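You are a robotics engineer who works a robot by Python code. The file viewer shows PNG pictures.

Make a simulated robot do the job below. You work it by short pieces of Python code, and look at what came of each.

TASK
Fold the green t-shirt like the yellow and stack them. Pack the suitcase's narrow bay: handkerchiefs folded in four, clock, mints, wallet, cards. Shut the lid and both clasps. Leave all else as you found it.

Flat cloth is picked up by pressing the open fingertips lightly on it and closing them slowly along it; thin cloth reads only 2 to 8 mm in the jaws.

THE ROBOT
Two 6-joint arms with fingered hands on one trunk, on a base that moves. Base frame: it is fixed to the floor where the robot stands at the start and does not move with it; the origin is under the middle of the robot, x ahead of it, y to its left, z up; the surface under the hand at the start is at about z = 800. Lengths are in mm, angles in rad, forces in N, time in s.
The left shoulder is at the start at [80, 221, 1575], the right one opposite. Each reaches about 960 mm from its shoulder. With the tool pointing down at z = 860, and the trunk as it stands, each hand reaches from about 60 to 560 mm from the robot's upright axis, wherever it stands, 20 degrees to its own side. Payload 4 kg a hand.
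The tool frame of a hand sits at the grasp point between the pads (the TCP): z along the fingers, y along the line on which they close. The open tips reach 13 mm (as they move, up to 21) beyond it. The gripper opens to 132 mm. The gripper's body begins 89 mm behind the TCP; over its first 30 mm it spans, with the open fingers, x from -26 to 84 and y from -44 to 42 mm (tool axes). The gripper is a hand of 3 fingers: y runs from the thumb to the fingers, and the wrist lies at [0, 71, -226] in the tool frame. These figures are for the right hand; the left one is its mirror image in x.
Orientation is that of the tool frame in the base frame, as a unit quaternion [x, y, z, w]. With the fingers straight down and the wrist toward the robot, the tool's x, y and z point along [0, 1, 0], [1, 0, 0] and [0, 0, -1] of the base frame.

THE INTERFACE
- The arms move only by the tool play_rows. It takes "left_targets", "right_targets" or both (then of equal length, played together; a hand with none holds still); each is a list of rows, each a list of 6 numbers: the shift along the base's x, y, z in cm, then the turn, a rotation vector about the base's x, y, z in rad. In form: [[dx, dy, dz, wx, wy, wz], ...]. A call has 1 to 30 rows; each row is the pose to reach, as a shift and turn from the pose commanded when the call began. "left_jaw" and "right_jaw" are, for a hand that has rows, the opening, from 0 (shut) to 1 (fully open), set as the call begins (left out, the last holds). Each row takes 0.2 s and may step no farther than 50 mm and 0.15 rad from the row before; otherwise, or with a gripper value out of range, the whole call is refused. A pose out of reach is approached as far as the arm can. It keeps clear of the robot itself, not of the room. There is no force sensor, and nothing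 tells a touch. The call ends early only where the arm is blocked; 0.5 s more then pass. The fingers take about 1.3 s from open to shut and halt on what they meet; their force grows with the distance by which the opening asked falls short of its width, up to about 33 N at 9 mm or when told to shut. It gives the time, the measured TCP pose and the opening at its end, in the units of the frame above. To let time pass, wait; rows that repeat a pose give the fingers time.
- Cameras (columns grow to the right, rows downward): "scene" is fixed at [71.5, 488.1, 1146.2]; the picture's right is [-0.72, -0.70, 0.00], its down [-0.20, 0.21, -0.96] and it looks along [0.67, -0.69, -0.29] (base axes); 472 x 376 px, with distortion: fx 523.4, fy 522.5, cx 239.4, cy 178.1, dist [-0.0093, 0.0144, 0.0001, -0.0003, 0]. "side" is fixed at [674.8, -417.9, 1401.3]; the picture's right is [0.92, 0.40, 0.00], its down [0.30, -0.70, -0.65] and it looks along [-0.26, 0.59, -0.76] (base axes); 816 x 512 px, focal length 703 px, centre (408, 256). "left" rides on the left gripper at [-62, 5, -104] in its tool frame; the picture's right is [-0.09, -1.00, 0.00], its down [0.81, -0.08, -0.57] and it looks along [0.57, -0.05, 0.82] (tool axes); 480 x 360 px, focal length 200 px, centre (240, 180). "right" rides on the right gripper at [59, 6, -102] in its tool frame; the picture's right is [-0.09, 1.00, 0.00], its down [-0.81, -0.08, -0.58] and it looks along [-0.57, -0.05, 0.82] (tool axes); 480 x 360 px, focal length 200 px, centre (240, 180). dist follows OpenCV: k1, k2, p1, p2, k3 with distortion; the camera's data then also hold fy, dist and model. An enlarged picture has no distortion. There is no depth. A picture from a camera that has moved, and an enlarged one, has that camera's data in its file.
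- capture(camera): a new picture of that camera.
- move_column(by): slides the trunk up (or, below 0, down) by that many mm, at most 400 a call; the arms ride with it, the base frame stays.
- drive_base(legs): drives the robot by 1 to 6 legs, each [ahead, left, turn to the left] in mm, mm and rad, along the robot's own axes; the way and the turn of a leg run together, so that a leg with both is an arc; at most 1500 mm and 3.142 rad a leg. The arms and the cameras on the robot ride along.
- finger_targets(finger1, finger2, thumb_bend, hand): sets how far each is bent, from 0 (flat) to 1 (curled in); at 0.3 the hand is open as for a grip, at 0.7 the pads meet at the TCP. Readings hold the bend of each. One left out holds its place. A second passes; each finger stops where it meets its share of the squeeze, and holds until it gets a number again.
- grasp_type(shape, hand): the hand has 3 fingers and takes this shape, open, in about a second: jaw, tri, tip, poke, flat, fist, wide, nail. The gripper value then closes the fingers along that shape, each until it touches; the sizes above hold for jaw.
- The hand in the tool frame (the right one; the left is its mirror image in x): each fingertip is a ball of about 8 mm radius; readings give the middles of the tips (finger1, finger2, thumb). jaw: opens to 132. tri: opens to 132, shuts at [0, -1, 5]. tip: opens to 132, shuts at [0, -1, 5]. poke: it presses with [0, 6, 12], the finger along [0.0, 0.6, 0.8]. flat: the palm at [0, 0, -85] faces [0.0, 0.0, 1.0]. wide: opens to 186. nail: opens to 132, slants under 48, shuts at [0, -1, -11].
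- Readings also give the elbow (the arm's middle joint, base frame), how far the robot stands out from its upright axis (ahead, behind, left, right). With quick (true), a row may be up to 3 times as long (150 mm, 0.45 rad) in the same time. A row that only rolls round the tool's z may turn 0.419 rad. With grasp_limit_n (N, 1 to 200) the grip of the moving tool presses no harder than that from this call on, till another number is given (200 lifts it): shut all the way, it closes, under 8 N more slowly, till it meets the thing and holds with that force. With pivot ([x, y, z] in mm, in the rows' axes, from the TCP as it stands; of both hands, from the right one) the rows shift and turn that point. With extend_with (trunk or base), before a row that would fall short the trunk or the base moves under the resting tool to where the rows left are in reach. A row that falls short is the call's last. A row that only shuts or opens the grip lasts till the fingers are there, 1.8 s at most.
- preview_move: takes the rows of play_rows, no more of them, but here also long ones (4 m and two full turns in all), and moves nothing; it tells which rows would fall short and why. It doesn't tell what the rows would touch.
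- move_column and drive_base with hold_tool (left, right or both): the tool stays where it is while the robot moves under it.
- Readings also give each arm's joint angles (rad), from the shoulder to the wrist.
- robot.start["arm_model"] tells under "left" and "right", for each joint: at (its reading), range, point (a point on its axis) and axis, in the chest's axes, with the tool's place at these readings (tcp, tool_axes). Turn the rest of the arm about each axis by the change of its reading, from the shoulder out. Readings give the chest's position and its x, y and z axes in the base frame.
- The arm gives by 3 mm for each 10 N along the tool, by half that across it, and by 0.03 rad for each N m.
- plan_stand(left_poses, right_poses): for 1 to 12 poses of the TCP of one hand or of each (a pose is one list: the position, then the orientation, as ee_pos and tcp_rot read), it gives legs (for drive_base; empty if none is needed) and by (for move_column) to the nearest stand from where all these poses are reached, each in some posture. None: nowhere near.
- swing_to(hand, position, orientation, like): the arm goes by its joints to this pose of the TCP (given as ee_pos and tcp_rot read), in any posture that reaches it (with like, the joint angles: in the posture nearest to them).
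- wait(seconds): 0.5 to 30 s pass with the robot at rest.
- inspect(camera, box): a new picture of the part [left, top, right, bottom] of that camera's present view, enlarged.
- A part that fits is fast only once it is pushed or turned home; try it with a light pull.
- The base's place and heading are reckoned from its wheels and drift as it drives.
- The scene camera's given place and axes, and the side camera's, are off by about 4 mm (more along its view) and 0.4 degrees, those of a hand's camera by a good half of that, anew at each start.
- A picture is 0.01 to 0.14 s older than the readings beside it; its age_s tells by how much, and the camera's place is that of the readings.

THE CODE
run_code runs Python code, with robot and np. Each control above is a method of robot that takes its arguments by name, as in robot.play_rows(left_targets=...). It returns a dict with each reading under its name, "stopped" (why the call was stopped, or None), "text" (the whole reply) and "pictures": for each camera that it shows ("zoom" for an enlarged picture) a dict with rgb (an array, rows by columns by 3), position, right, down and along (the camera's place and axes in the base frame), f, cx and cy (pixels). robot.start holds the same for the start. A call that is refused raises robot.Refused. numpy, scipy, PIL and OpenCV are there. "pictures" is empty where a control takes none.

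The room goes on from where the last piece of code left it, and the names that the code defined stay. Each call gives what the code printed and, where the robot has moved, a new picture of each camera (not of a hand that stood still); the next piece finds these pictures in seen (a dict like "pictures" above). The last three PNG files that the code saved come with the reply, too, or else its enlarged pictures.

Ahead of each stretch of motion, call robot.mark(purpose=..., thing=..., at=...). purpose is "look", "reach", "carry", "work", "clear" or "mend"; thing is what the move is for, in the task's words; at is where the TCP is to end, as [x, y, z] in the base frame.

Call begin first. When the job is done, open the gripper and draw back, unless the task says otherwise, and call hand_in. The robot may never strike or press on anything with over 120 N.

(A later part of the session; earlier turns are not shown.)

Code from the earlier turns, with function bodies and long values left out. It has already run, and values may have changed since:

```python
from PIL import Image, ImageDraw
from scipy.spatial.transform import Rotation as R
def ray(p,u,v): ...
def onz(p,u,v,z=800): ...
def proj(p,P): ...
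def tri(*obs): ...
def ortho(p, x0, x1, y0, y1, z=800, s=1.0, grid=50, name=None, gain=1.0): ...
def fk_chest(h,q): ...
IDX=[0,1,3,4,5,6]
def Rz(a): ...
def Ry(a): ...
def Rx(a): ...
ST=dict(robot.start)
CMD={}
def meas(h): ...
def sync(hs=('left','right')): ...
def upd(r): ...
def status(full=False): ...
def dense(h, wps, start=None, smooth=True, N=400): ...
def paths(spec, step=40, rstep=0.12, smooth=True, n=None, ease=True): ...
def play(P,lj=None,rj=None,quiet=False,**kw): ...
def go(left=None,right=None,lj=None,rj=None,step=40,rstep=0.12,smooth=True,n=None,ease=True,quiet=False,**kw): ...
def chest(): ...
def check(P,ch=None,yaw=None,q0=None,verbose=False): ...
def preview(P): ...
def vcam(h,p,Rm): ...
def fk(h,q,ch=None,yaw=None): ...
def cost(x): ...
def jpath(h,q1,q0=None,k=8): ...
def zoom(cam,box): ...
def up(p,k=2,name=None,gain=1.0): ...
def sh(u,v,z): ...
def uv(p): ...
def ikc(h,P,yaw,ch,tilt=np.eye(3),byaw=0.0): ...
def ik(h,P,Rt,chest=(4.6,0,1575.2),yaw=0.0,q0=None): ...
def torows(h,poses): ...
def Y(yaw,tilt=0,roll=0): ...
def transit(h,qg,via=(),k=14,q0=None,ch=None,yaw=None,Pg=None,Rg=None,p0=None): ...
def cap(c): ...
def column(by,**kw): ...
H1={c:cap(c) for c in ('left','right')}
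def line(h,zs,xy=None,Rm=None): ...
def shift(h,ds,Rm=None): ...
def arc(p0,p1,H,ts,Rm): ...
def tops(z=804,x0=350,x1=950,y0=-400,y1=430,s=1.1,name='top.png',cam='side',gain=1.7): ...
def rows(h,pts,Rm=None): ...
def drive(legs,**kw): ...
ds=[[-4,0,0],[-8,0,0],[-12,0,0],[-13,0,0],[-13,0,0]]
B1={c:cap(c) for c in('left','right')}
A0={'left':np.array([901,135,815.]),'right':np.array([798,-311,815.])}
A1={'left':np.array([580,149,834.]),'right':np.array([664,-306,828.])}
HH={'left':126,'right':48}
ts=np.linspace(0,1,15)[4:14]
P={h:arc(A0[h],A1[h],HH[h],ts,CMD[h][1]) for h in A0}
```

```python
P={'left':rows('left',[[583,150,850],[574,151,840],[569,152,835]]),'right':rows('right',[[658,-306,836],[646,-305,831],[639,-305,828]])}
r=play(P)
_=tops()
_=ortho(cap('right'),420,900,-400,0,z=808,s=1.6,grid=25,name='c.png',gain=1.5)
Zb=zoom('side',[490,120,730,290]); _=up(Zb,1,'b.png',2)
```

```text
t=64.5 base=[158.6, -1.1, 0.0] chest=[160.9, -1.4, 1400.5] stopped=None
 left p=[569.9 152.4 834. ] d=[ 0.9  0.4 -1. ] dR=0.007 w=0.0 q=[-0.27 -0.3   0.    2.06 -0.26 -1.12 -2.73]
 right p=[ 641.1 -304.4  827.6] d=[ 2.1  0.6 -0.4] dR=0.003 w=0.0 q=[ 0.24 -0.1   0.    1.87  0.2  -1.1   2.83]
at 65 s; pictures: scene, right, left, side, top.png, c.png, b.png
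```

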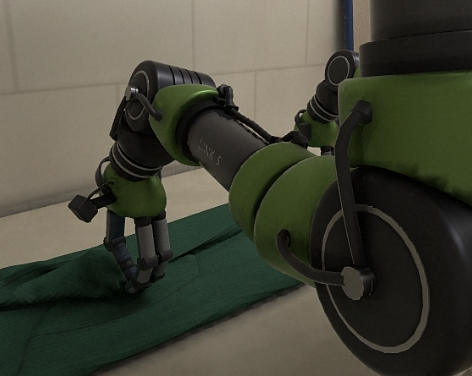

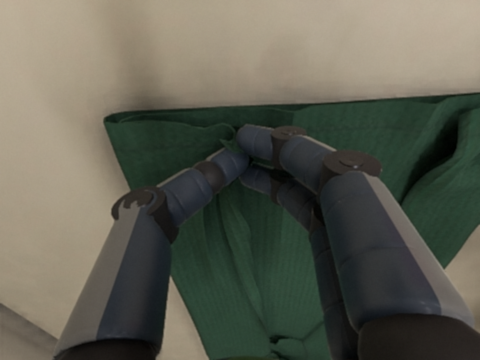

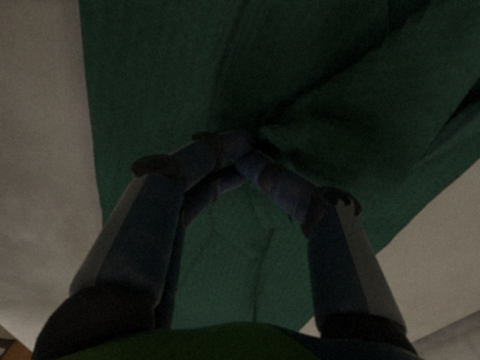

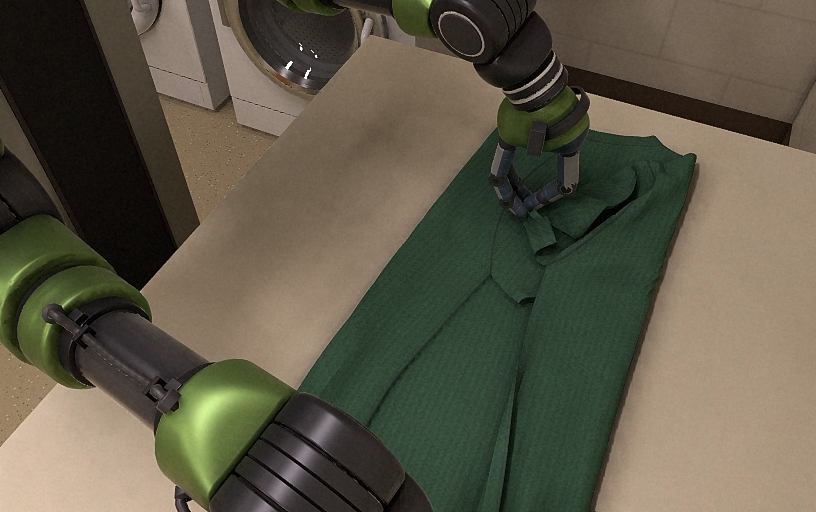

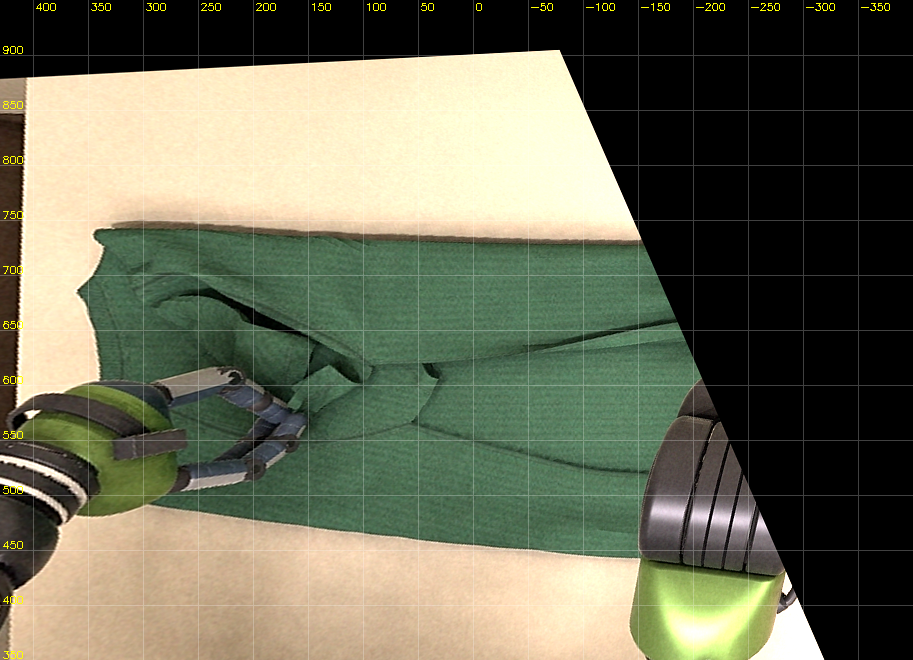

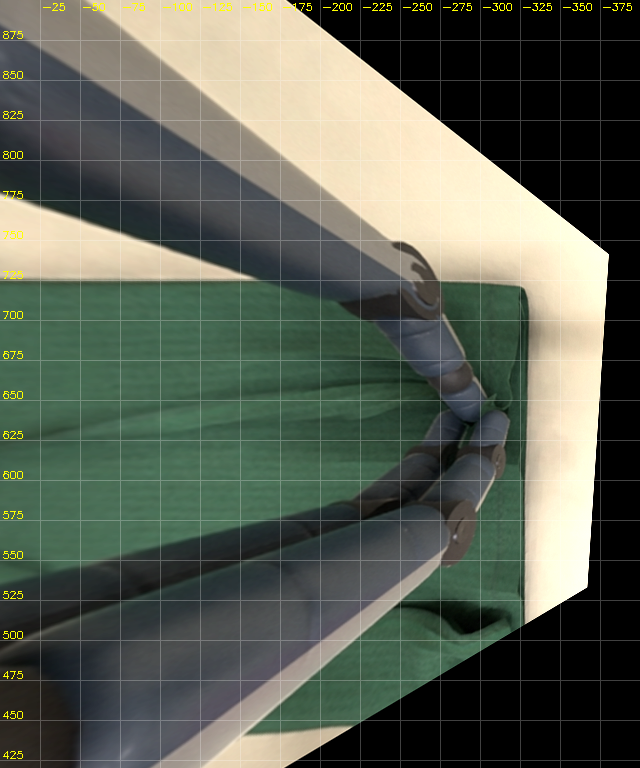

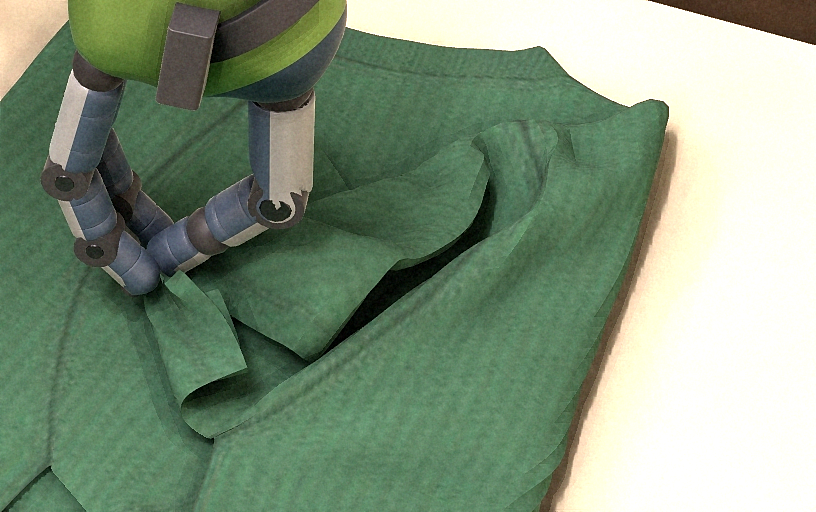

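```python
robot.mark(purpose='clear',thing='green t-shirt',at=[620,-310,885])
P={'left':rows('left',[[567,152,836],[564,153,841],[564,156,855],[578,172,875],[603,192,885],[622,205,885]]),
   'right':rows('right',[[637,-305,829],[633,-305,833],[628,-305,846],[622,-307,866],[620,-309,880],[620,-310,885]])}
r=play(P,lj=0.3,rj=0.3)
_=ortho(cap('right'),400,800,-400,0,z=808,s=1.6,grid=25,name='c.png',gain=1.5)
Zb=zoom('side',[490,120,730,290]); _=up(Zb,1,'b.png',2)
Za=zoom('scene',[0,200,220,375]); _=up(Za,1.5,'a.png',2.2)
```

```text
t=67.1 base=[158.6, -1.1, 0.0] chest=[160.9, -1.4, 1400.5] stopped=None
 left p=[622.9 204.7 883.9] d=[ 0.9 -0.3 -1.1] dR=0.007 w=40.2 q=[-0.06 -0.15  0.    2.09 -0.11 -1.25 -2.97]
 right p=[ 621.6 -309.6  884.2] d=[ 1.6  0.4 -0.8] dR=0.003 w=40.9 q=[ 0.27 -0.13  0.    2.06  0.2  -1.26  2.84]
at 67 s; pictures: scene, right, left, side, c.png, b.png, a.png
```

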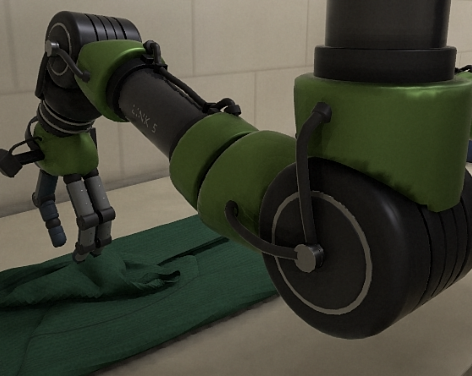

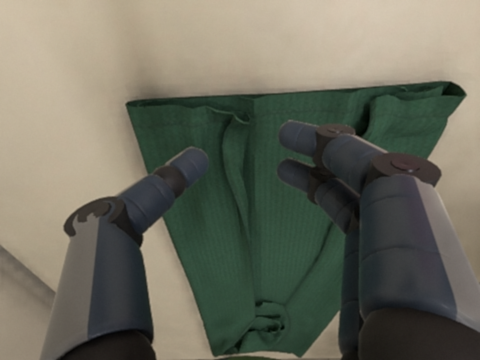

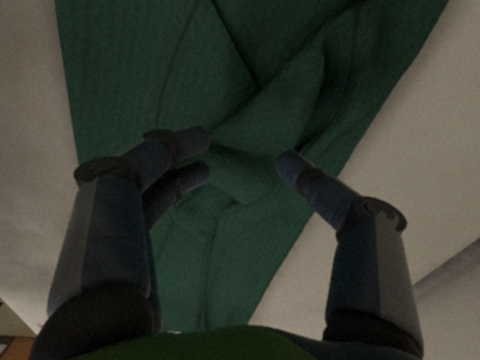

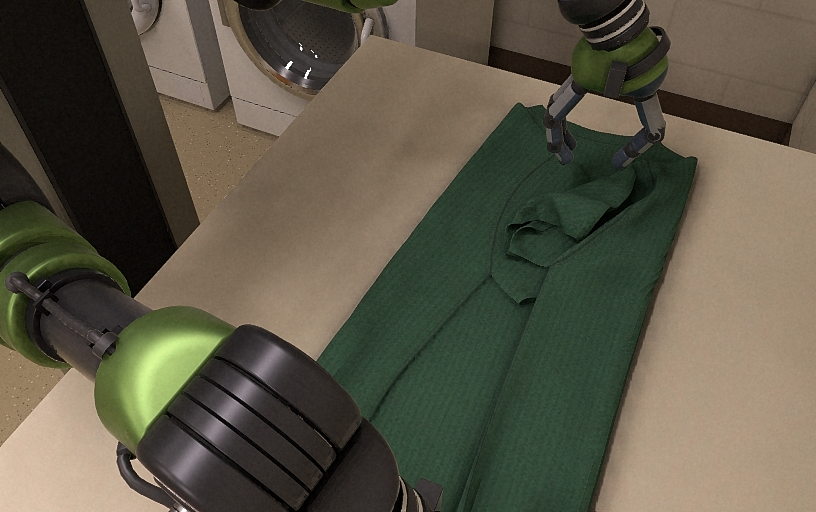

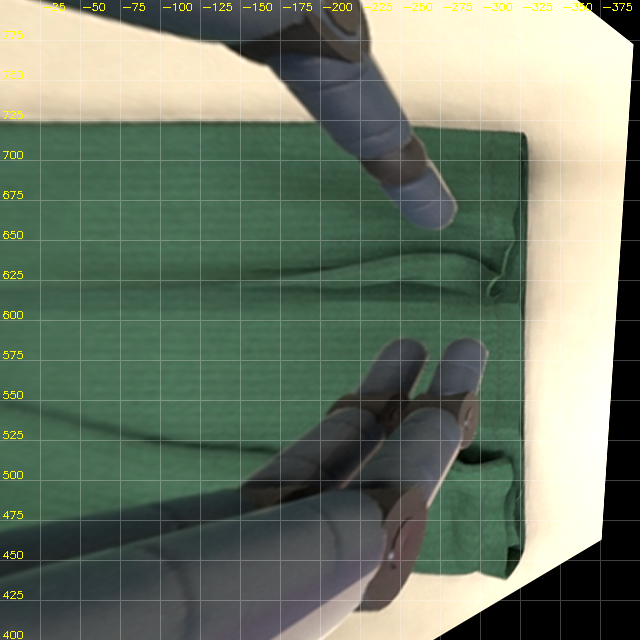

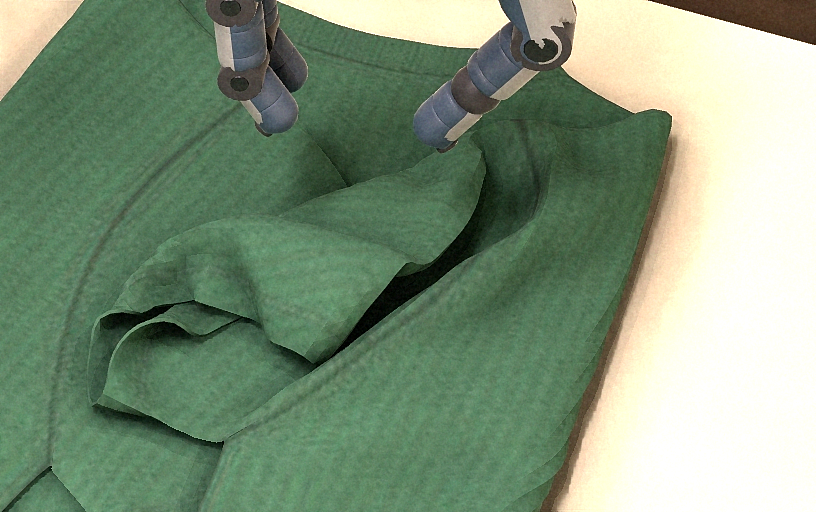

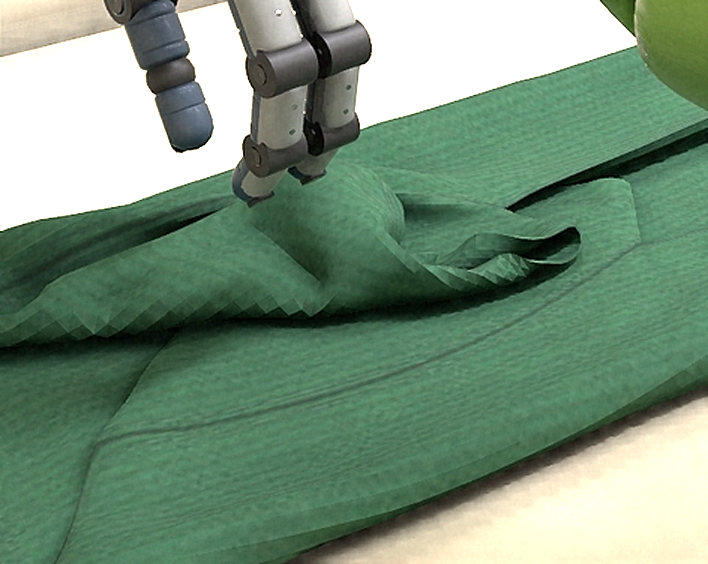

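```python
Zl=zoom('left',[170,0,450,210]); _=up(Zl,2,'a.png',2.6)
np.set_printoptions(precision=1)
for a in [(313,362),(405,265),(483,150),(220,440),(95,403),(240,220),(480,258)]:
    Ps=[onz(Zb,*a,z) for z in (810,825,840)]
    print(a,[p.round().tolist() for p in Ps],(2*proj(Zl,Ps)[0]).round().tolist(),(1.5*proj(Za,Ps)[0]).round().tolist())
np.set_printoptions(precision=2)
```

```text
(313, 362) [[642.0, 137.0, 810.0], [643.0, 123.0, 825.0], [644.0, 109.0, 840.0]] [[261.0, 637.0], [255.0, 701.0], [249.0, 767.0]] [[387.0, 239.0], [411.0, 196.0], [436.0, 154.0]]
(405, 265) [[662.0, 201.0, 810.0], [662.0, 185.0, 825.0], [663.0, 169.0, 840.0]] [[382.0, 466.0], [374.0, 543.0], [366.0, 622.0]] [[227.0, 275.0], [258.0, 229.0], [289.0, 184.0]]
(483, 150) [[676.0, 278.0, 810.0], [676.0, 260.0, 825.0], [676.0, 243.0, 840.0]] [[561.0, 140.0], [549.0, 242.0], [536.0, 347.0]] [[24.0, 333.0], [65.0, 281.0], [104.0, 231.0]]
(220, 440) [[621.0, 87.0, 810.0], [622.0, 74.0, 825.0], [624.0, 62.0, 840.0]] [[174.0, 737.0], [169.0, 794.0], [164.0, 853.0]] [[512.0, 217.0], [531.0, 175.0], [551.0, 135.0]]
(95, 403) [[574.0, 86.0, 810.0], [577.0, 73.0, 825.0], [579.0, 60.0, 840.0]] [[42.0, 720.0], [38.0, 778.0], [34.0, 838.0]] [[582.0, 251.0], [601.0, 207.0], [619.0, 164.0]]
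(240, 220) [[597.0, 199.0, 810.0], [599.0, 184.0, 825.0], [601.0, 168.0, 840.0]] [[142.0, 425.0], [136.0, 505.0], [129.0, 587.0]] [[316.0, 332.0], [346.0, 281.0], [375.0, 231.0]]
(480, 258) [[688.0, 216.0, 810.0], [688.0, 200.0, 825.0], [687.0, 184.0, 840.0]] [[495.0, 430.0], [485.0, 510.0], [476.0, 592.0]] [[162.0, 267.0], [195.0, 221.0], [227.0, 177.0]]
at 67 s; pictures: a.png
```

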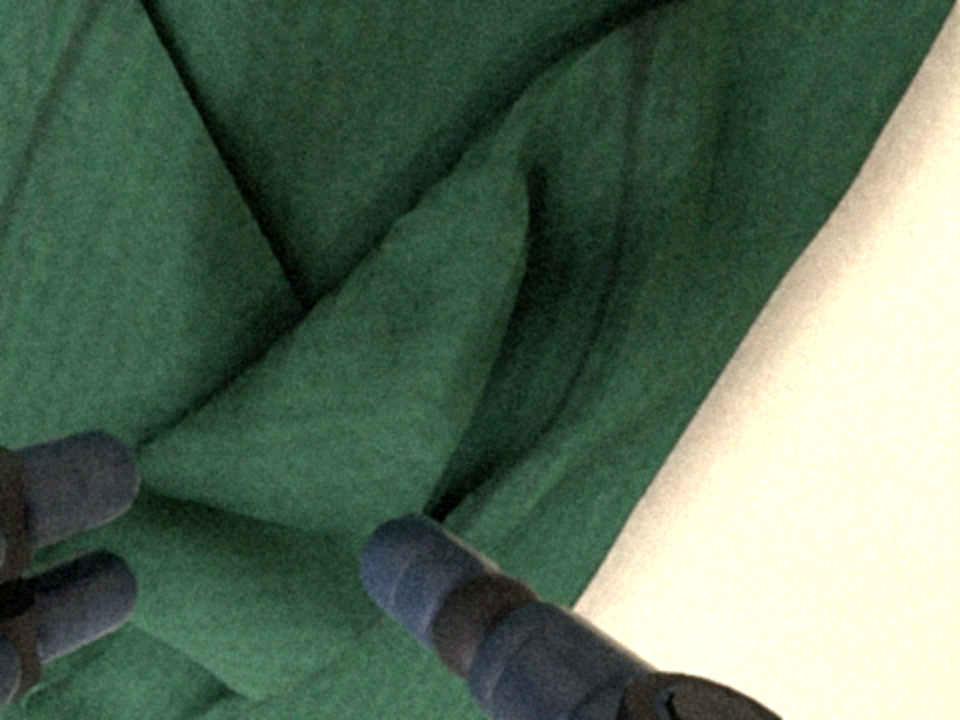

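```python
Rb=Y(-169,-12)
def tcp_for(tip,Rm,local): return np.array(tip,float)-Rm@np.array(local,float)
th=[0,-61,4]
tips=[[683,178,868],[682,167,845],[680,165,828],[672,168,826],[655,176,826],[635,185,826],[615,194,826],[595,202,826],[575,211,825],[555,220,825],[535,229,828],[520,235,845],[520,235,875]]
PL=[(tcp_for(t,Rb,th),Rb) for t in tips]
PL=[((CMD['left'][0]+PL[0][0])/2,Y(-172,-6))]+PL
check({'left':PL}); print(np.array([p for p,_ in PL]).round())
robot.mark(purpose='work',thing='green t-shirt: smooth the far sleeve flat',at=[float(v) for v in PL[-1][0]])
r=play({'left':PL},lj=0.8)
_=tops()
Zb=zoom('side',[460,110,720,290]); _=up(Zb,1,'b.png',2)
```

```text
left rows 14 max err 0.0 max dq 0.13 q end [-0.04 -0.46  0.    2.37 -0.14 -1.44 -2.93]
[[624. 186. 885.]
 [625. 166. 884.]
 [624. 155. 861.]
 [622. 153. 844.]
 [614. 156. 842.]
 [597. 164. 842.]
 [577. 173. 842.]
 [557. 182. 842.]
 [537. 190. 842.]
 [517. 199. 841.]
 [497. 208. 841.]
 [477. 217. 844.]
 [462. 223. 861.]
 [462. 223. 891.]]
t=70.4 base=[158.6, -1.2, 0.0] chest=[160.4, -1.3, 1400.5] stopped=None
 left p=[463.2 223.1 889.8] d=[ 0.9 -0.3 -1.6] dR=0.005 w=106.8 q=[-0.04 -0.46  0.    2.37 -0.14 -1.44 -2.93]
 right p=[ 621.7 -309.6  884.1] d=[ 1.7  0.4 -0.9] dR=0.005 w=40.9 q=[ 0.27 -0.12  0.    2.06  0.2  -1.26  2.84]
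at 70 s; pictures: scene, left, side, top.png, b.png
```

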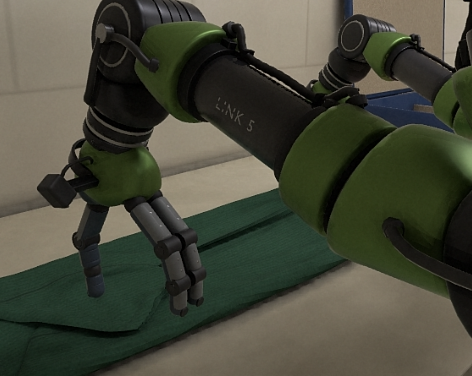

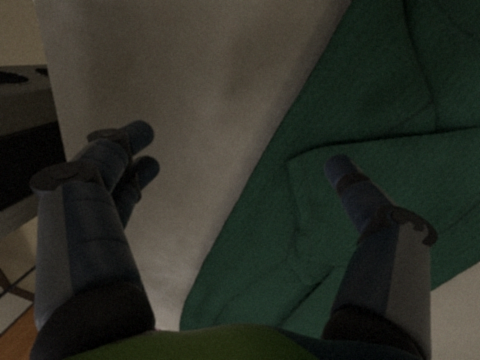

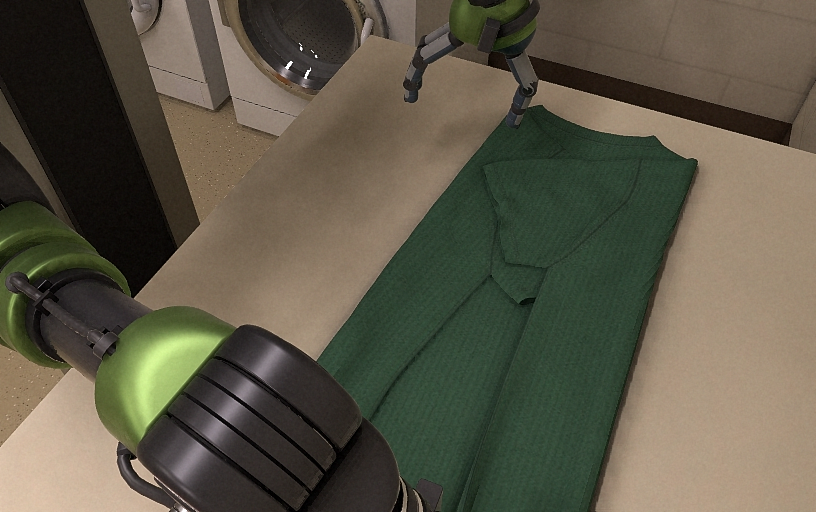

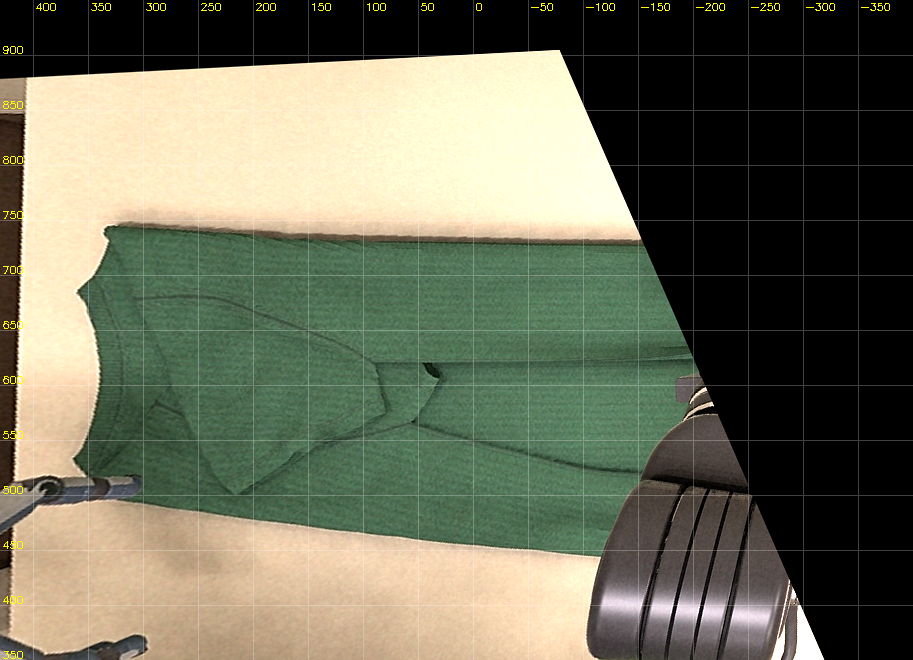

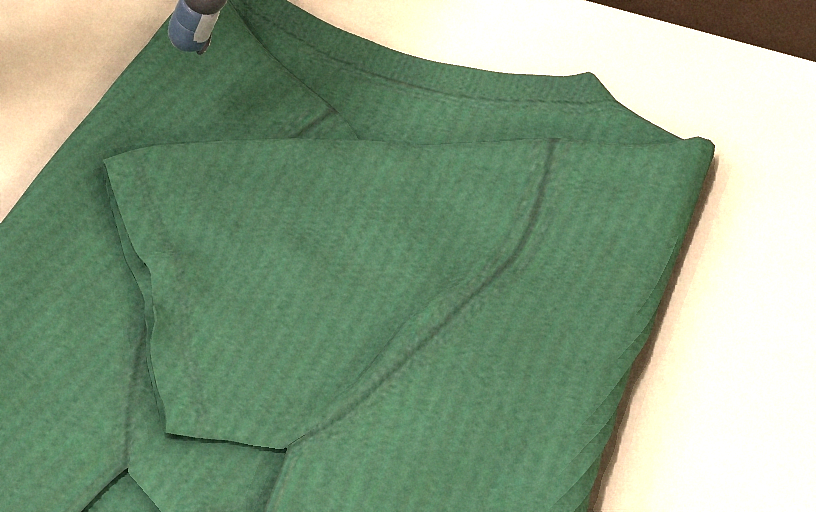

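```python
def segd(a,b,c,d):
    t=np.linspace(0,1,15)[:,None]; A=a+(b-a)*t; B=c+(d-c)*t
    return np.min(np.linalg.norm(A[:,None]-B[None],axis=2))
def caps(h,q,ch=None,yaw=None):
    p,Rt,pts=fk(h,q,ch,yaw); sx=1 if h=='right' else -1
    T=lambda v: p+Rt@np.array(v,float)
    fa=pts[5]-pts[3]; hd=pts[6]-pts[5]; ax=np.cross(fa,hd); ax/=np.linalg.norm(ax)+1e-9
    return [('upper',pts[1],pts[3],62),('fore',pts[3],pts[5],52),('wrist',pts[5]-ax*15,pts[5]+ax*15,62),('neck',pts[5],T([0,0,-125]),50),
            ('cam',T([60*sx,0,-105]),T([64*sx,0,-105]),24),('fing',T([0,-30,-60]),T([0,30,-60]),30),('tip',T([0,0,-40]),T([0,0,0]),22)]
def clearance(qL,qR,ch=None,yaw=None):
    best=(1e9,'')
    for n1,a,b,r1 in caps('left',qL,ch,yaw):
        for n2,c,d,r2 in caps('right',qR,ch,yaw):
            v=segd(a,b,c,d)-r1-r2
            if v<best[0]: best=(round(v),n1+'-'+n2)
    return best
def ikb(h,P,Rm,ch,byaw,j7):
    # solve on the branch with the given sign of the last joint
    best=None; c=np.array(ch); Rc=R.from_euler('z',byaw).as_matrix()
    s=Rc.T@(np.array(P)-c)-np.array([75,221 if h=='left' else -221,0]); az=np.arctan2(s[1],s[0])*(1 if h=='left' else -1)
    for j5 in (0,0.7,-0.7):
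        q,e=ik(h,P,Rm,ch,byaw,[az,0.2,0,1.5,j5,-1.2,j7])
        if q[5]<0 and (best is None or e<best[1]-0.1): best=(q,e)
    return best if best else (q,e)
def evalplan(bx,by,hd,cz,seq,j7=(2,1.5),verbose=True):
    ch=(bx+2,by,cz); yw=np.radians(hd)
    for nm,pl,Rl_,pr,Rr_ in seq:
        ql_,el=ikb('left',pl,Rl_,ch,yw,j7[0]); qr_,er=ikb('right',pr,Rr_,ch,yw,j7[1])
        print('%-7s'%nm,'L',ql_[IDX],round(el),'R',qr_[IDX],round(er),clearance(ql_,qr_,ch,yw))
seq=[('pinch',[688,-305,815],Y(90,0,6),[478,-305,816],Y(-90,0,8)),
     ('lift',[688,-330,1110],Y(90,0,-25),[478,-330,1110],Y(-90,20,-10)),
     ('apex',[692,-150,1090],Y(90,0,-25),[482,-150,1090],Y(-90,20,-10)),
     ('mid',[700,0,950],Y(90,0,-25),[490,0,950],Y(-90,10,0)),
     ('land',[708,115,840],Y(90,0,-25),[498,115,840],Y(-90,0,5)),
     ('pick',[685,-140,820],Y(90,0,10),[495,-140,820],Y(-90,0,10))]
for st in [(160,0,-20,1400),(160,0,-20,1440),(160,0,-15,1400),(190,0,-15,1440)]:
    print(st); evalplan(*st,seq)
print(onz(H1['left'],140,14,250),onz(H1['left'],100,40,250),onz(H1['left'],195,148,250))
```

```text
(160, 0, -20, 1400)
pinch   L [-0.51  0.6   0.89  0.43 -1.06  2.3 ] 0 R [ 0.14 -0.06  1.75  0.81 -2.01  1.32] 3 (74, 'neck-cam')
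lift    L [-0.4   0.54  1.7   0.75 -1.35  2.52] 0 R [ 0.13 -0.1   2.57  0.82 -2.01  1.54] 71 (117, 'neck-cam')
apex    L [-0.07  0.3   2.04  0.97 -1.6   2.43] 0 R [-0.56 -0.02  2.57  0.52 -2.01  2.  ] 27 (107, 'neck-cam')
mid     L [ 0.29  0.06  1.9   1.14 -1.69  1.95] 0 R [-0.86 -0.04  2.16  0.52 -1.6   2.17] 0 (69, 'fore-fing')
land    L [ 0.58  0.07  1.56  1.14 -1.81  1.53] 0 R [-1.    0.12  1.63  0.63 -1.28  2.18] 0 (31, 'fore-neck')
pick    L [-0.31  0.25  1.44  0.42 -1.38  2.22] 0 R [-0.3  -0.12  1.82  0.88 -1.69  1.64] 0 (54, 'neck-cam')
(160, 0, -20, 1440)
pinch   L [-0.51  0.65  0.67  0.48 -0.91  2.21] 0 R [ 0.15 -0.04  1.62  0.78 -1.94  1.23] 0 (73, 'neck-cam')
lift    L [-0.4   0.49  1.66  0.77 -1.28  2.45] 0 R [ 0.11 -0.17  2.57  0.73 -2.01  1.47] 50 (125, 'neck-cam')
apex    L [-0.07  0.24  1.99  0.97 -1.54  2.33] 0 R [-0.55 -0.07  2.55  0.51 -2.01  1.95] 1 (115, 'neck-cam')
mid     L [ 0.29  0.04  1.81  1.14 -1.64  1.85] 0 R [-0.86 -0.08  2.08  0.52 -1.5   2.11] 0 (71, 'fore-neck')
land    L [ 0.58  0.09  1.43  1.11 -1.76  1.42] 0 R [-1.    0.12  1.52  0.66 -1.18  2.11] 0 (46, 'fore-neck')
pick    L [-0.31  0.26  1.32  0.43 -1.27  2.17] 0 R [-0.3  -0.12  1.7   0.87 -1.61  1.55] 0 (54, 'neck-cam')
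(160, 0, -15, 1400)
pinch   L [-0.59  0.69  0.73  0.46 -1.    2.26] 0 R [ 0.25 -0.11  1.8   0.8  -2.01  1.3 ] 7 (74, 'neck-cam')
lift    L [-0.48  0.59  1.62  0.76 -1.33  2.49] 0 R [ 0.26 -0.13  2.57  0.85 -2.01  1.51] 79 (109, 'neck-cam')
apex    L [-0.17  0.34  1.97  0.97 -1.58  2.41] 0 R [-0.48 -0.04  2.57  0.52 -2.01  2.02] 38 (94, 'neck-cam')
mid     L [ 0.18  0.11  1.85  1.13 -1.66  1.95] 0 R [-0.8  -0.08  2.21  0.51 -1.59  2.2 ] 0 (76, 'fore-fing')
land    L [ 0.45  0.11  1.52  1.14 -1.77  1.54] 0 R [-0.94  0.08  1.68  0.62 -1.27  2.21] 0 (40, 'fore-neck')
pick    L [-0.4   0.31  1.36  0.42 -1.36  2.21] 0 R [-0.21 -0.17  1.87  0.88 -1.69  1.64] 0 (54, 'neck-cam')
(190, 0, -15, 1440)
pinch   L [-0.63  0.65  0.67  0.47 -0.9   2.25] 0 R [ 0.31 -0.16  1.74  0.75 -1.99  1.17] 0 (73, 'neck-cam')
lift    L [-0.52  0.49  1.66  0.74 -1.27  2.47] 0 R [ 0.29 -0.26  2.57  0.78 -2.01  1.38] 67 (105, 'neck-cam')
apex    L [-0.2   0.22  2.01  0.95 -1.51  2.36] 0 R [-0.51 -0.14  2.57  0.5  -2.01  2.  ] 31 (86, 'neck-cam')
mid     L [ 0.17  0.    1.85  1.13 -1.61  1.86] 0 R [-0.85 -0.19  2.19  0.48 -1.46  2.18] 0 (78, 'fore-neck')
land    L [ 0.47  0.04  1.48  1.12 -1.74  1.44] 0 R [-0.99  0.02  1.64  0.62 -1.15  2.19] 0 (49, 'fore-neck')
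pick    L [-0.44  0.25  1.33  0.42 -1.26  2.21] 0 R [-0.21 -0.25  1.82  0.87 -1.61  1.54] 0 (54, 'neck-cam')
[-77.77 246.64 250.  ] [-222.65  145.11  250.  ] [ 136.46 -209.32  250.  ]
at 70 s; pictures: none, as the robot has not moved
```

```python
seq=[('lift',[688,-330,1110],Y(90,0,-15),[478,-330,1110],Y(-90,15,-5)),
     ('apex',[692,-150,1090],Y(90,0,-20),[482,-150,1090],Y(-90,10,-5)),
     ('mid',[700,0,950],Y(90,0,-25),[490,0,950],Y(-90,5,0)),
     ('land',[708,115,840],Y(90,0,-20),[498,115,840],Y(-90,0,0)),
     ('pick',[685,-140,820],Y(90,0,10),[495,-140,820],Y(-90,0,10))]
evalplan(160,0,-22,1540,seq)
print('both +90'); evalplan(160,0,-22,1540,[('pick',[685,y,820],Y(90,0,10),[495,y,820],Y(90,0,10)) for y in (-100,-140,-180,-220)],j7=(2,-1.5))
print('pinch'); evalplan(160,0,-22,1400,[('pinch',[688,-305,815],Y(90,0,6),[478,-305,816],Y(-90,0,8)),('pinch',[688,-305,815],Y(90,0,6),[478,-305,816],Y(-96,0,8)),('hover',[688,-305,875],Y(90,0,0),[478,-305,875],Y(-96,5,0)),('hover',[688,-305,855],Y(90,0,0),[478,-305,855],Y(-96,0,0))])
evalplan(160,0,-22,1430,[('pinch',[688,-305,815],Y(90,0,6),[478,-305,816],Y(-90,0,8)),('pinch',[688,-305,815],Y(90,0,6),[478,-305,816],Y(-96,0,8)),('hover',[688,-305,875],Y(90,0,0),[478,-305,875],Y(-96,5,0)),('hover',[688,-305,855],Y(90,0,0),[478,-305,855],Y(-96,0,0))])
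Zd=zoom('right',[360,60,480,150]); _=up(Zd,1.5,'a.png',1.6)
Ze=zoom('right',[110,70,270,190]); _=up(Ze,1.5,'b.png',1.6)
```

```text
lift    L [-0.41  0.46  1.48  0.66 -1.23  2.38] 0 R [ 0.09 -0.16  2.31  0.74 -2.01  1.4 ] 24 (108, 'neck-cam')
apex    L [-0.07  0.14  1.84  0.91 -1.43  2.16] 0 R [-0.49 -0.14  2.28  0.62 -1.85  1.88] 0 (94, 'neck-cam')
mid     L [ 0.34  0.01  1.54  1.13 -1.53  1.58] 0 R [-0.85 -0.06  1.77  0.6  -1.33  1.98] 0 (83, 'fore-neck')
land    L [ 0.59  0.14  1.1   1.01 -1.58  1.18] 0 R [-1.06  0.23  1.1   0.66 -0.96  1.96] 0 (54, 'fore-wrist')
pick    L [-0.27  0.32  0.93  0.5  -0.98  2.  ] 0 R [-0.34 -0.02  1.3   0.89 -1.42  1.32] 0 (54, 'neck-cam')
both +90
pick    L [-0.2   0.24  1.05  0.5  -1.04  1.95] 0 R [-0.83  0.05  1.29 -0.47 -1.59 -1.08] 0 (7, 'fore-wrist')
pick    L [-0.27  0.32  0.93  0.5  -0.98  2.  ] 0 R [-0.73  0.01  1.34 -0.49 -1.55 -1.17] 0 (18, 'fore-wrist')
pick    L [-0.34  0.42  0.78  0.5  -0.9   2.04] 0 R [-0.62 -0.02  1.38 -0.51 -1.5  -1.26] 0 (28, 'fore-wrist')
pick    L [-0.4   0.57  0.52  0.53 -0.78  2.03] 0 R [-0.51 -0.04  1.4  -0.52 -1.45 -1.35] 0 (39, 'fore-wrist')
pinch
pinch   L [-0.48  0.57  0.94  0.43 -1.08  2.31] 0 R [ 0.1  -0.03  1.73  0.81 -2.01  1.33] 1 (73, 'neck-cam')
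pinch   L [-0.48  0.57  0.94  0.43 -1.08  2.31] 0 R [ 0.11 -0.05  1.74  0.83 -1.95  1.41] 0 (74, 'neck-cam')
hover   L [-0.45  0.49  1.22  0.48 -1.2   2.35] 0 R [ 0.06 -0.11  2.01  0.76 -1.97  1.49] 0 (83, 'neck-cam')
hover   L [-0.45  0.49  1.17  0.49 -1.15  2.32] 0 R [ 0.03 -0.07  1.92  0.73 -1.98  1.52] 0 (74, 'neck-cam')
pinch   L [-0.48  0.6   0.8   0.46 -0.98  2.26] 0 R [ 0.1  -0.03  1.63  0.79 -1.95  1.26] 0 (73, 'neck-cam')
pinch   L [-0.48  0.6   0.8   0.46 -0.98  2.26] 0 R [ 0.11 -0.05  1.65  0.8  -1.89  1.34] 0 (74, 'neck-cam')
hover   L [-0.45  0.49  1.13  0.5  -1.13  2.3 ] 0 R [ 0.06 -0.12  1.93  0.74 -1.91  1.42] 0 (83, 'neck-cam')
hover   L [-0.45  0.5   1.07  0.52 -1.07  2.27] 0 R [ 0.03 -0.08  1.84  0.71 -1.92  1.45] 0 (74, 'neck-cam')
at 70 s; pictures: a.png, b.png
```

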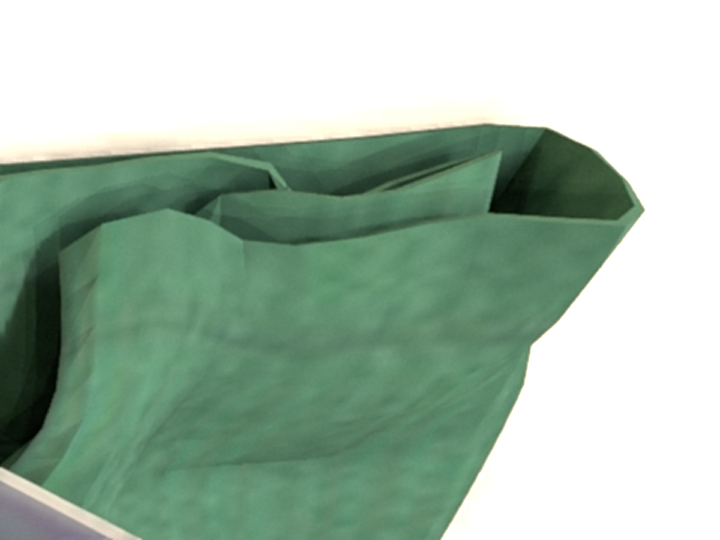

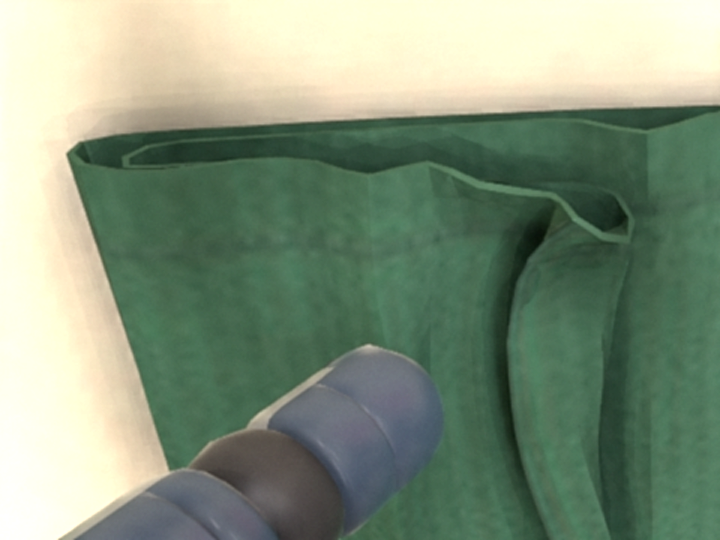

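```python
robot.mark(purpose='reach',thing='green t-shirt, hem',at=[478,-305,860])
r=drive([[0,0,float(np.radians(-22))]],hold_tool='right')
c,yw=chest()
RL=Y(90,0,6); RR=Y(-98,0,7)
qLg,e1=ikb('left',[688,-305,865],RL,c,yw,2); qRg,e2=ikb('right',[480,-303,862],RR,c,yw,1.5); print(qLg,e1,qRg,e2)
WL=transit('left',qLg,via=[[600,10,965],[680,-150,955]],k=20,Pg=[688,-305,865],Rg=RL)
WR=transit('right',qRg,via=[[500,-330,885]],k=20,Pg=[480,-303,862],Rg=RR)
P=paths({'left':WL,'right':WR},step=45,rstep=0.14)
def audit(P,ch=None,yaw=None,every=1,q0=None):
    c,yw=chest(); c=c if ch is None else ch; yw=yw if yaw is None else yaw
    q={h:np.array(ST[h+'_joint angles']) for h in CMD} if q0 is None else dict(q0); n=len(next(iter(P.values())))
    for i in range(n):
        s=''
        for h in P:
            q1,e=ik(h,*P[h][i],c,yw,q[h]); dq=np.abs(q1-q[h]).max(); q[h]=q1
            low=min(min(a[2],b[2])-r_ for n_,a,b,r_ in caps(h,q1,c,yw) if n_!='tip')
            s+=' %s %s z%s e%.0f dq%.2f low%.0f |'%(h[0],np.round(P[h][i][0]),np.round(P[h][i][1][:,2],1),e,dq,low)
        if i%every==0 or i==n-1: print(i,s,clearance(q['left'],q['right'],c,yw))
    return q
q=audit(P,every=2)
```

```text
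t=74.1 base=[158.0, 1.9, -0.396] chest=[160.7, -1.6, 1400.5] stopped=None
 left p=[525.9  90.2 889.9] d=[ 0.8 -0.6 -1.6] dR=0.005 w=106.8 q=[-0.04 -0.46  0.    2.37 -0.15 -1.44 -2.93]
 right p=[ 618.8 -313.3  884.7] d=[-1.2 -3.3 -0.3] dR=0.012 w=40.9 q=[-0.2   0.09  0.    1.83  0.15 -1.23  2.93]
[-0.46  0.54  0.    1.13  0.4  -1.23  2.38] 4.195156648400364e-13 [ 0.08 -0.04  0.    1.87  0.86 -2.    1.56] 1.6255235360810579e-10
0  l [528.  88. 896.] z[-0.2  0.  -1. ] e0 dq0.05 low919 | r [ 618. -311.  885.] z[-0. -0. -1.] e0 dq0.02 low915 | (257, 'wrist-wrist')
2  l [540.  78. 911.] z[-0.2 -0.1 -1. ] e0 dq0.11 low935 | r [ 609. -314.  885.] z[-0. -0. -1.] e0 dq0.02 low914 | (275, 'wrist-wrist')
4  l [552.  67. 927.] z[-0.1 -0.3 -0.9] e0 dq0.11 low948 | r [ 601. -316.  885.] z[-0. -0. -1.] e0 dq0.03 low914 | (292, 'wrist-wrist')
6  l [564.  54. 942.] z[ 0.  -0.5 -0.9] e0 dq0.12 low958 | r [ 592. -319.  885.] z[-0.1 -0.  -1. ] e0 dq0.03 low913 | (306, 'wrist-wrist')
8  l [578.  39. 955.] z[ 0.1 -0.6 -0.8] e0 dq0.13 low962 | r [ 582. -321.  885.] z[-0.1 -0.  -1. ] e0 dq0.03 low913 | (290, 'tip-neck')
10  l [591.  22. 963.] z[ 0.2 -0.7 -0.7] e0 dq0.14 low960 | r [ 573. -324.  885.] z[-0.1 -0.  -1. ] e0 dq0.04 low912 | (273, 'tip-neck')
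12  l [605.   2. 965.] z[ 0.3 -0.7 -0.6] e0 dq0.15 low951 | r [ 563. -325.  885.] z[-0.1 -0.  -1. ] e0 dq0.04 low912 | (256, 'tip-neck')
14  l [621. -21. 964.] z[ 0.4 -0.8 -0.5] e0 dq0.16 low940 | r [ 553. -327.  885.] z[-0.1 -0.  -1. ] e0 dq0.04 low911 | (237, 'tip-neck')
16  l [639. -48. 963.] z[ 0.5 -0.8 -0.4] e0 dq0.17 low930 | r [ 543. -328.  885.] z[-0.1 -0.  -1. ] e0 dq0.04 low911 | (218, 'tip-neck')
18  l [655. -78. 962.] z[ 0.6 -0.7 -0.3] e0 dq0.17 low923 | r [ 533. -329.  885.] z[-0.1 -0.1 -1. ] e0 dq0.04 low911 | (197, 'tip-fing')
20  l [ 669. -107.  959.] z[ 0.7 -0.6 -0.3] e0 dq0.17 low920 | r [ 525. -330.  885.] z[-0.1 -0.1 -1. ] e0 dq0.04 low912 | (160, 'cam-neck')
22  l [ 678. -136.  957.] z[ 0.8 -0.5 -0.3] e0 dq0.17 low920 | r [ 516. -330.  885.] z[-0.1 -0.  -1. ] e0 dq0.04 low912 | (122, 'cam-neck')
24  l [ 681. -163.  953.] z[ 0.8 -0.5 -0.4] e0 dq0.16 low923 | r [ 509. -330.  885.] z[-0.1 -0.  -1. ] e0 dq0.04 low913 | (95, 'cam-neck')
26  l [ 683. -188.  945.] z[ 0.8 -0.4 -0.5] e0 dq0.15 low926 | r [ 503. -330.  885.] z[-0. -0. -1.] e0 dq0.04 low913 | (82, 'cam-neck')
28  l [ 685. -211.  934.] z[ 0.7 -0.3 -0.6] e0 dq0.15 low926 | r [ 497. -329.  884.] z[-0. -0. -1.] e0 dq0.04 low914 | (74, 'neck-neck')
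30  l [ 686. -234.  920.] z[ 0.7 -0.2 -0.7] e0 dq0.14 low925 | r [ 492. -326.  881.] z[-0.  0. -1.] e0 dq0.04 low911 | (58, 'neck-neck')
32  l [ 687. -255.  905.] z[ 0.5 -0.1 -0.8] e0 dq0.13 low921 | r [ 488. -320.  876.] z[-0.  0. -1.] e0 dq0.03 low905 | (54, 'neck-cam')
34  l [ 688. -275.  890.] z[ 0.4 -0.  -0.9] e0 dq0.12 low913 | r [ 485. -314.  871.] z[-0.   0.1 -1. ] e0 dq0.03 low899 | (46, 'neck-cam')
36  l [ 688. -293.  875.] z[ 0.2  0.1 -1. ] e0 dq0.11 low902 | r [ 482. -307.  866.] z[-0.   0.1 -1. ] e0 dq0.03 low892 | (56, 'neck-cam')
38  l [ 688. -305.  865.] z[-0.   0.1 -1. ] e0 dq0.07 low892 | r [ 480. -303.  862.] z[ 0.   0.1 -1. ] e0 dq0.01 low888 | (73, 'neck-cam')
at 74 s; pictures: scene, right, left, side
```

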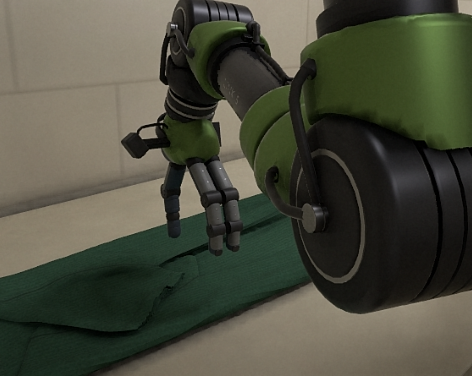

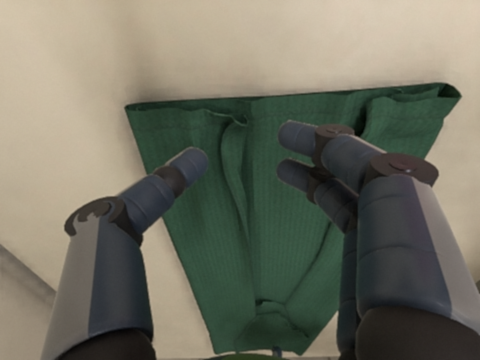

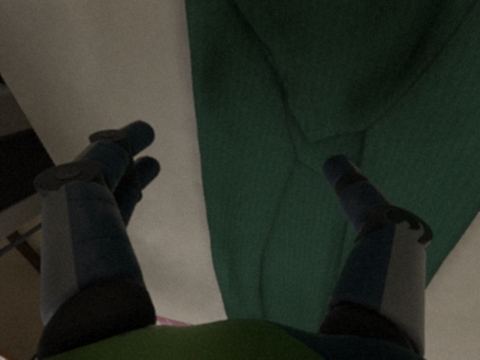

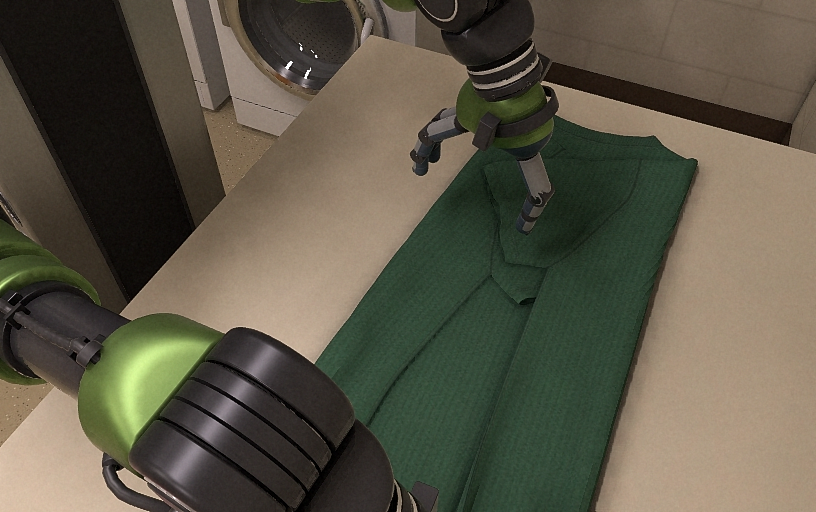

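```python
def play(P,lj=None,rj=None,quiet=False,**kw):
    n=len(next(iter(P.values()))); i=0; r=None
    lim=0.449 if kw.get('quick') else 0.1495
    while i<n:
        m=min(30,n-i)
        if 30<n-i<=60: m=(n-i+1)//2
        for h in P:
            rw=np.vstack([np.zeros(6),np.array(torows(h,P[h][i:i+m]))]); st=np.linalg.norm(np.diff(rw[:,3:],axis=0),axis=1)
            bad=np.where(st>lim)[0]
            if len(bad): m=max(1,min(m,int(bad[0])))
        a=dict(kw)
        for h in P: a[h+'_targets']=torows(h,P[h][i:i+m])
        if lj is not None and 'left' in P: a['left_jaw']=lj
        if rj is not None and 'right' in P: a['right_jaw']=rj
        r=upd(robot.play_rows(**a))
        for h in P: CMD[h]=(np.array(P[h][i+m-1][0]),np.array(P[h][i+m-1][1]))
        if r['stopped']:
            print('STOPPED in rows',i,i+m,':',r['stopped']); status(); sync(list(P)); return r
        i+=m
    if not quiet: status()
    return r
sync(['right'])
RR=Y(-100,2,7)
qRg,e2=ikb('right',[480,-303,855],RR,c,yw,1.5); print(qRg,e2)
WR=transit('right',qRg,via=[[520,-312,880]],k=20,Pg=[480,-303,855],Rg=RR)
WL=transit('left',qLg,via=[[600,10,945],[680,-150,935]],k=20,Pg=[688,-305,865],Rg=RL)
P=paths({'left':WL,'right':WR},step=45,rstep=0.135); q=audit(P,every=8); preview({h:P[h][:20] for h in P})
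r=play(P,lj=0.31,rj=0.31)
```

```text
[ 0.09 -0.07  0.    1.88  0.86 -1.95  1.54] 5.098958866057512e-13
0  l [529.  88. 895.] z[-0.2  0.  -1. ] e0 dq0.05 low918 | r [ 617. -313.  885.] z[-0. -0. -1.] e0 dq0.02 low914 | (258, 'wrist-wrist')
8  l [579.  38. 938.] z[ 0.1 -0.6 -0.8] e0 dq0.12 low946 | r [ 591. -313.  884.] z[-0.1 -0.  -1. ] e0 dq0.03 low912 | (283, 'tip-neck')
16  l [637. -45. 943.] z[ 0.5 -0.8 -0.4] e0 dq0.16 low914 | r [ 558. -313.  883.] z[-0.1 -0.1 -1. ] e0 dq0.04 low910 | (202, 'tip-fing')
24  l [ 680. -152.  935.] z[ 0.8 -0.5 -0.4] e0 dq0.16 low905 | r [ 524. -312.  880.] z[-0. -0. -1.] e0 dq0.04 low908 | (82, 'cam-neck')
32  l [ 687. -244.  902.] z[ 0.6 -0.1 -0.8] e0 dq0.13 low913 | r [ 497. -308.  869.] z[ 0.  0. -1.] e0 dq0.03 low898 | (44, 'neck-neck')
39  l [ 688. -305.  865.] z[ 0.   0.1 -1. ] e0 dq0.06 low892 | r [ 480. -303.  855.] z[ 0.   0.1 -1. ] e0 dq0.01 low881 | (78, 'neck-cam')
every row is in reach
left fingertips at the last pose, as now bent (base frame): [[668.0, -115.0, 994.0], [686.0, -99.0, 994.0], [650.0, -71.0, 880.0]]
right fingertips at the last pose, as now bent (base frame): [[531.0, -341.0, 879.0], [515.0, -322.0, 880.0], [566.0, -295.0, 875.0]]
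t=84.7 base=[158.0, 1.9, -0.396] chest=[161.5, -3.3, 1400.5] stopped=None
 left p=[ 688.9 -305.4  863.4] d=[ 0.9 -0.4 -1.6] dR=0.004 w=40.2 q=[-0.47  0.53  0.    1.15  0.39 -1.24  2.38]
 right p=[ 479.7 -304.1  854.4] d=[-0.3 -1.1 -0.6] dR=0.002 w=42.3 q=[ 0.09 -0.08  0.    1.89  0.86 -1.95  1.54]
at 85 s; pictures: scene, right, left, side
```

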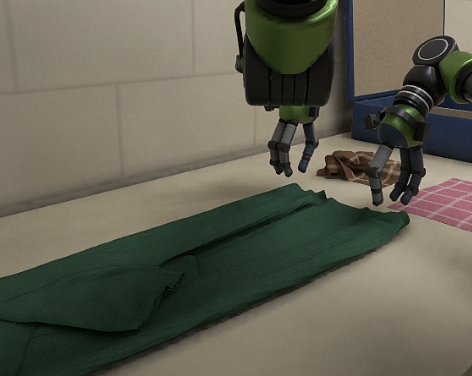

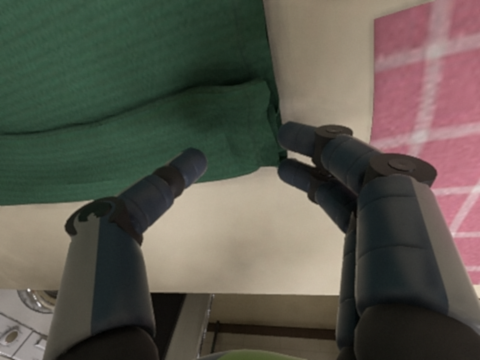

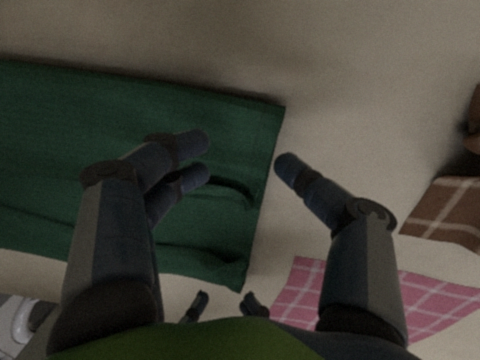

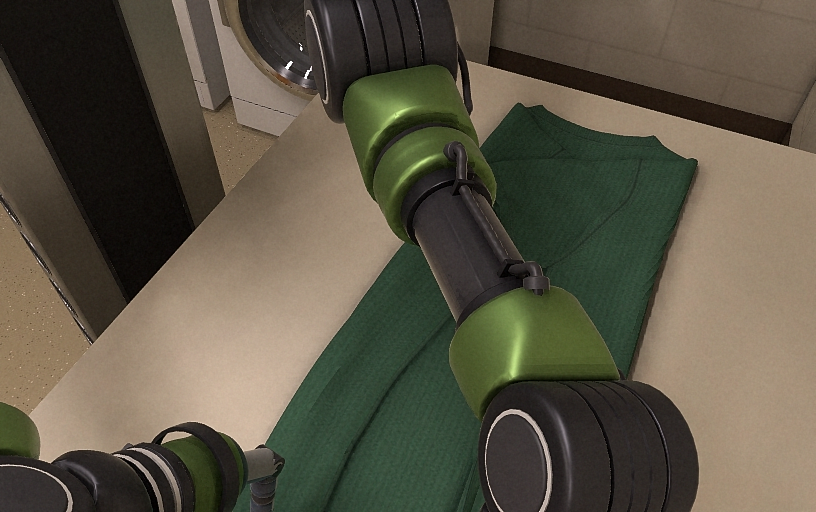

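```python
a=ortho(seen['left'],580,780,-400,-200,z=804,s=2.4,grid=25,gain=2.4); b=ortho(seen['right'],400,600,-400,-200,z=804,s=2.4,grid=25,gain=1.5)
Image.fromarray(np.hstack([a,b])).save('a.png')
def tipsw(h):
    p,Rt=meas(h); return np.array(ST[h+'_fingertips'])@Rt.T+p
print(tipsw('left').round(1),tipsw('right').round(1))
```

```text
[[ 700.9 -277.5  861.3]
 [ 677.1 -276.7  861.5]
 [ 688.5 -334.6  856. ]] [[ 487.4 -332.8  845.3]
 [ 462.9 -329.7  846.2]
 [ 484.7 -274.1  854.3]]
at 85 s; pictures: a.png
```

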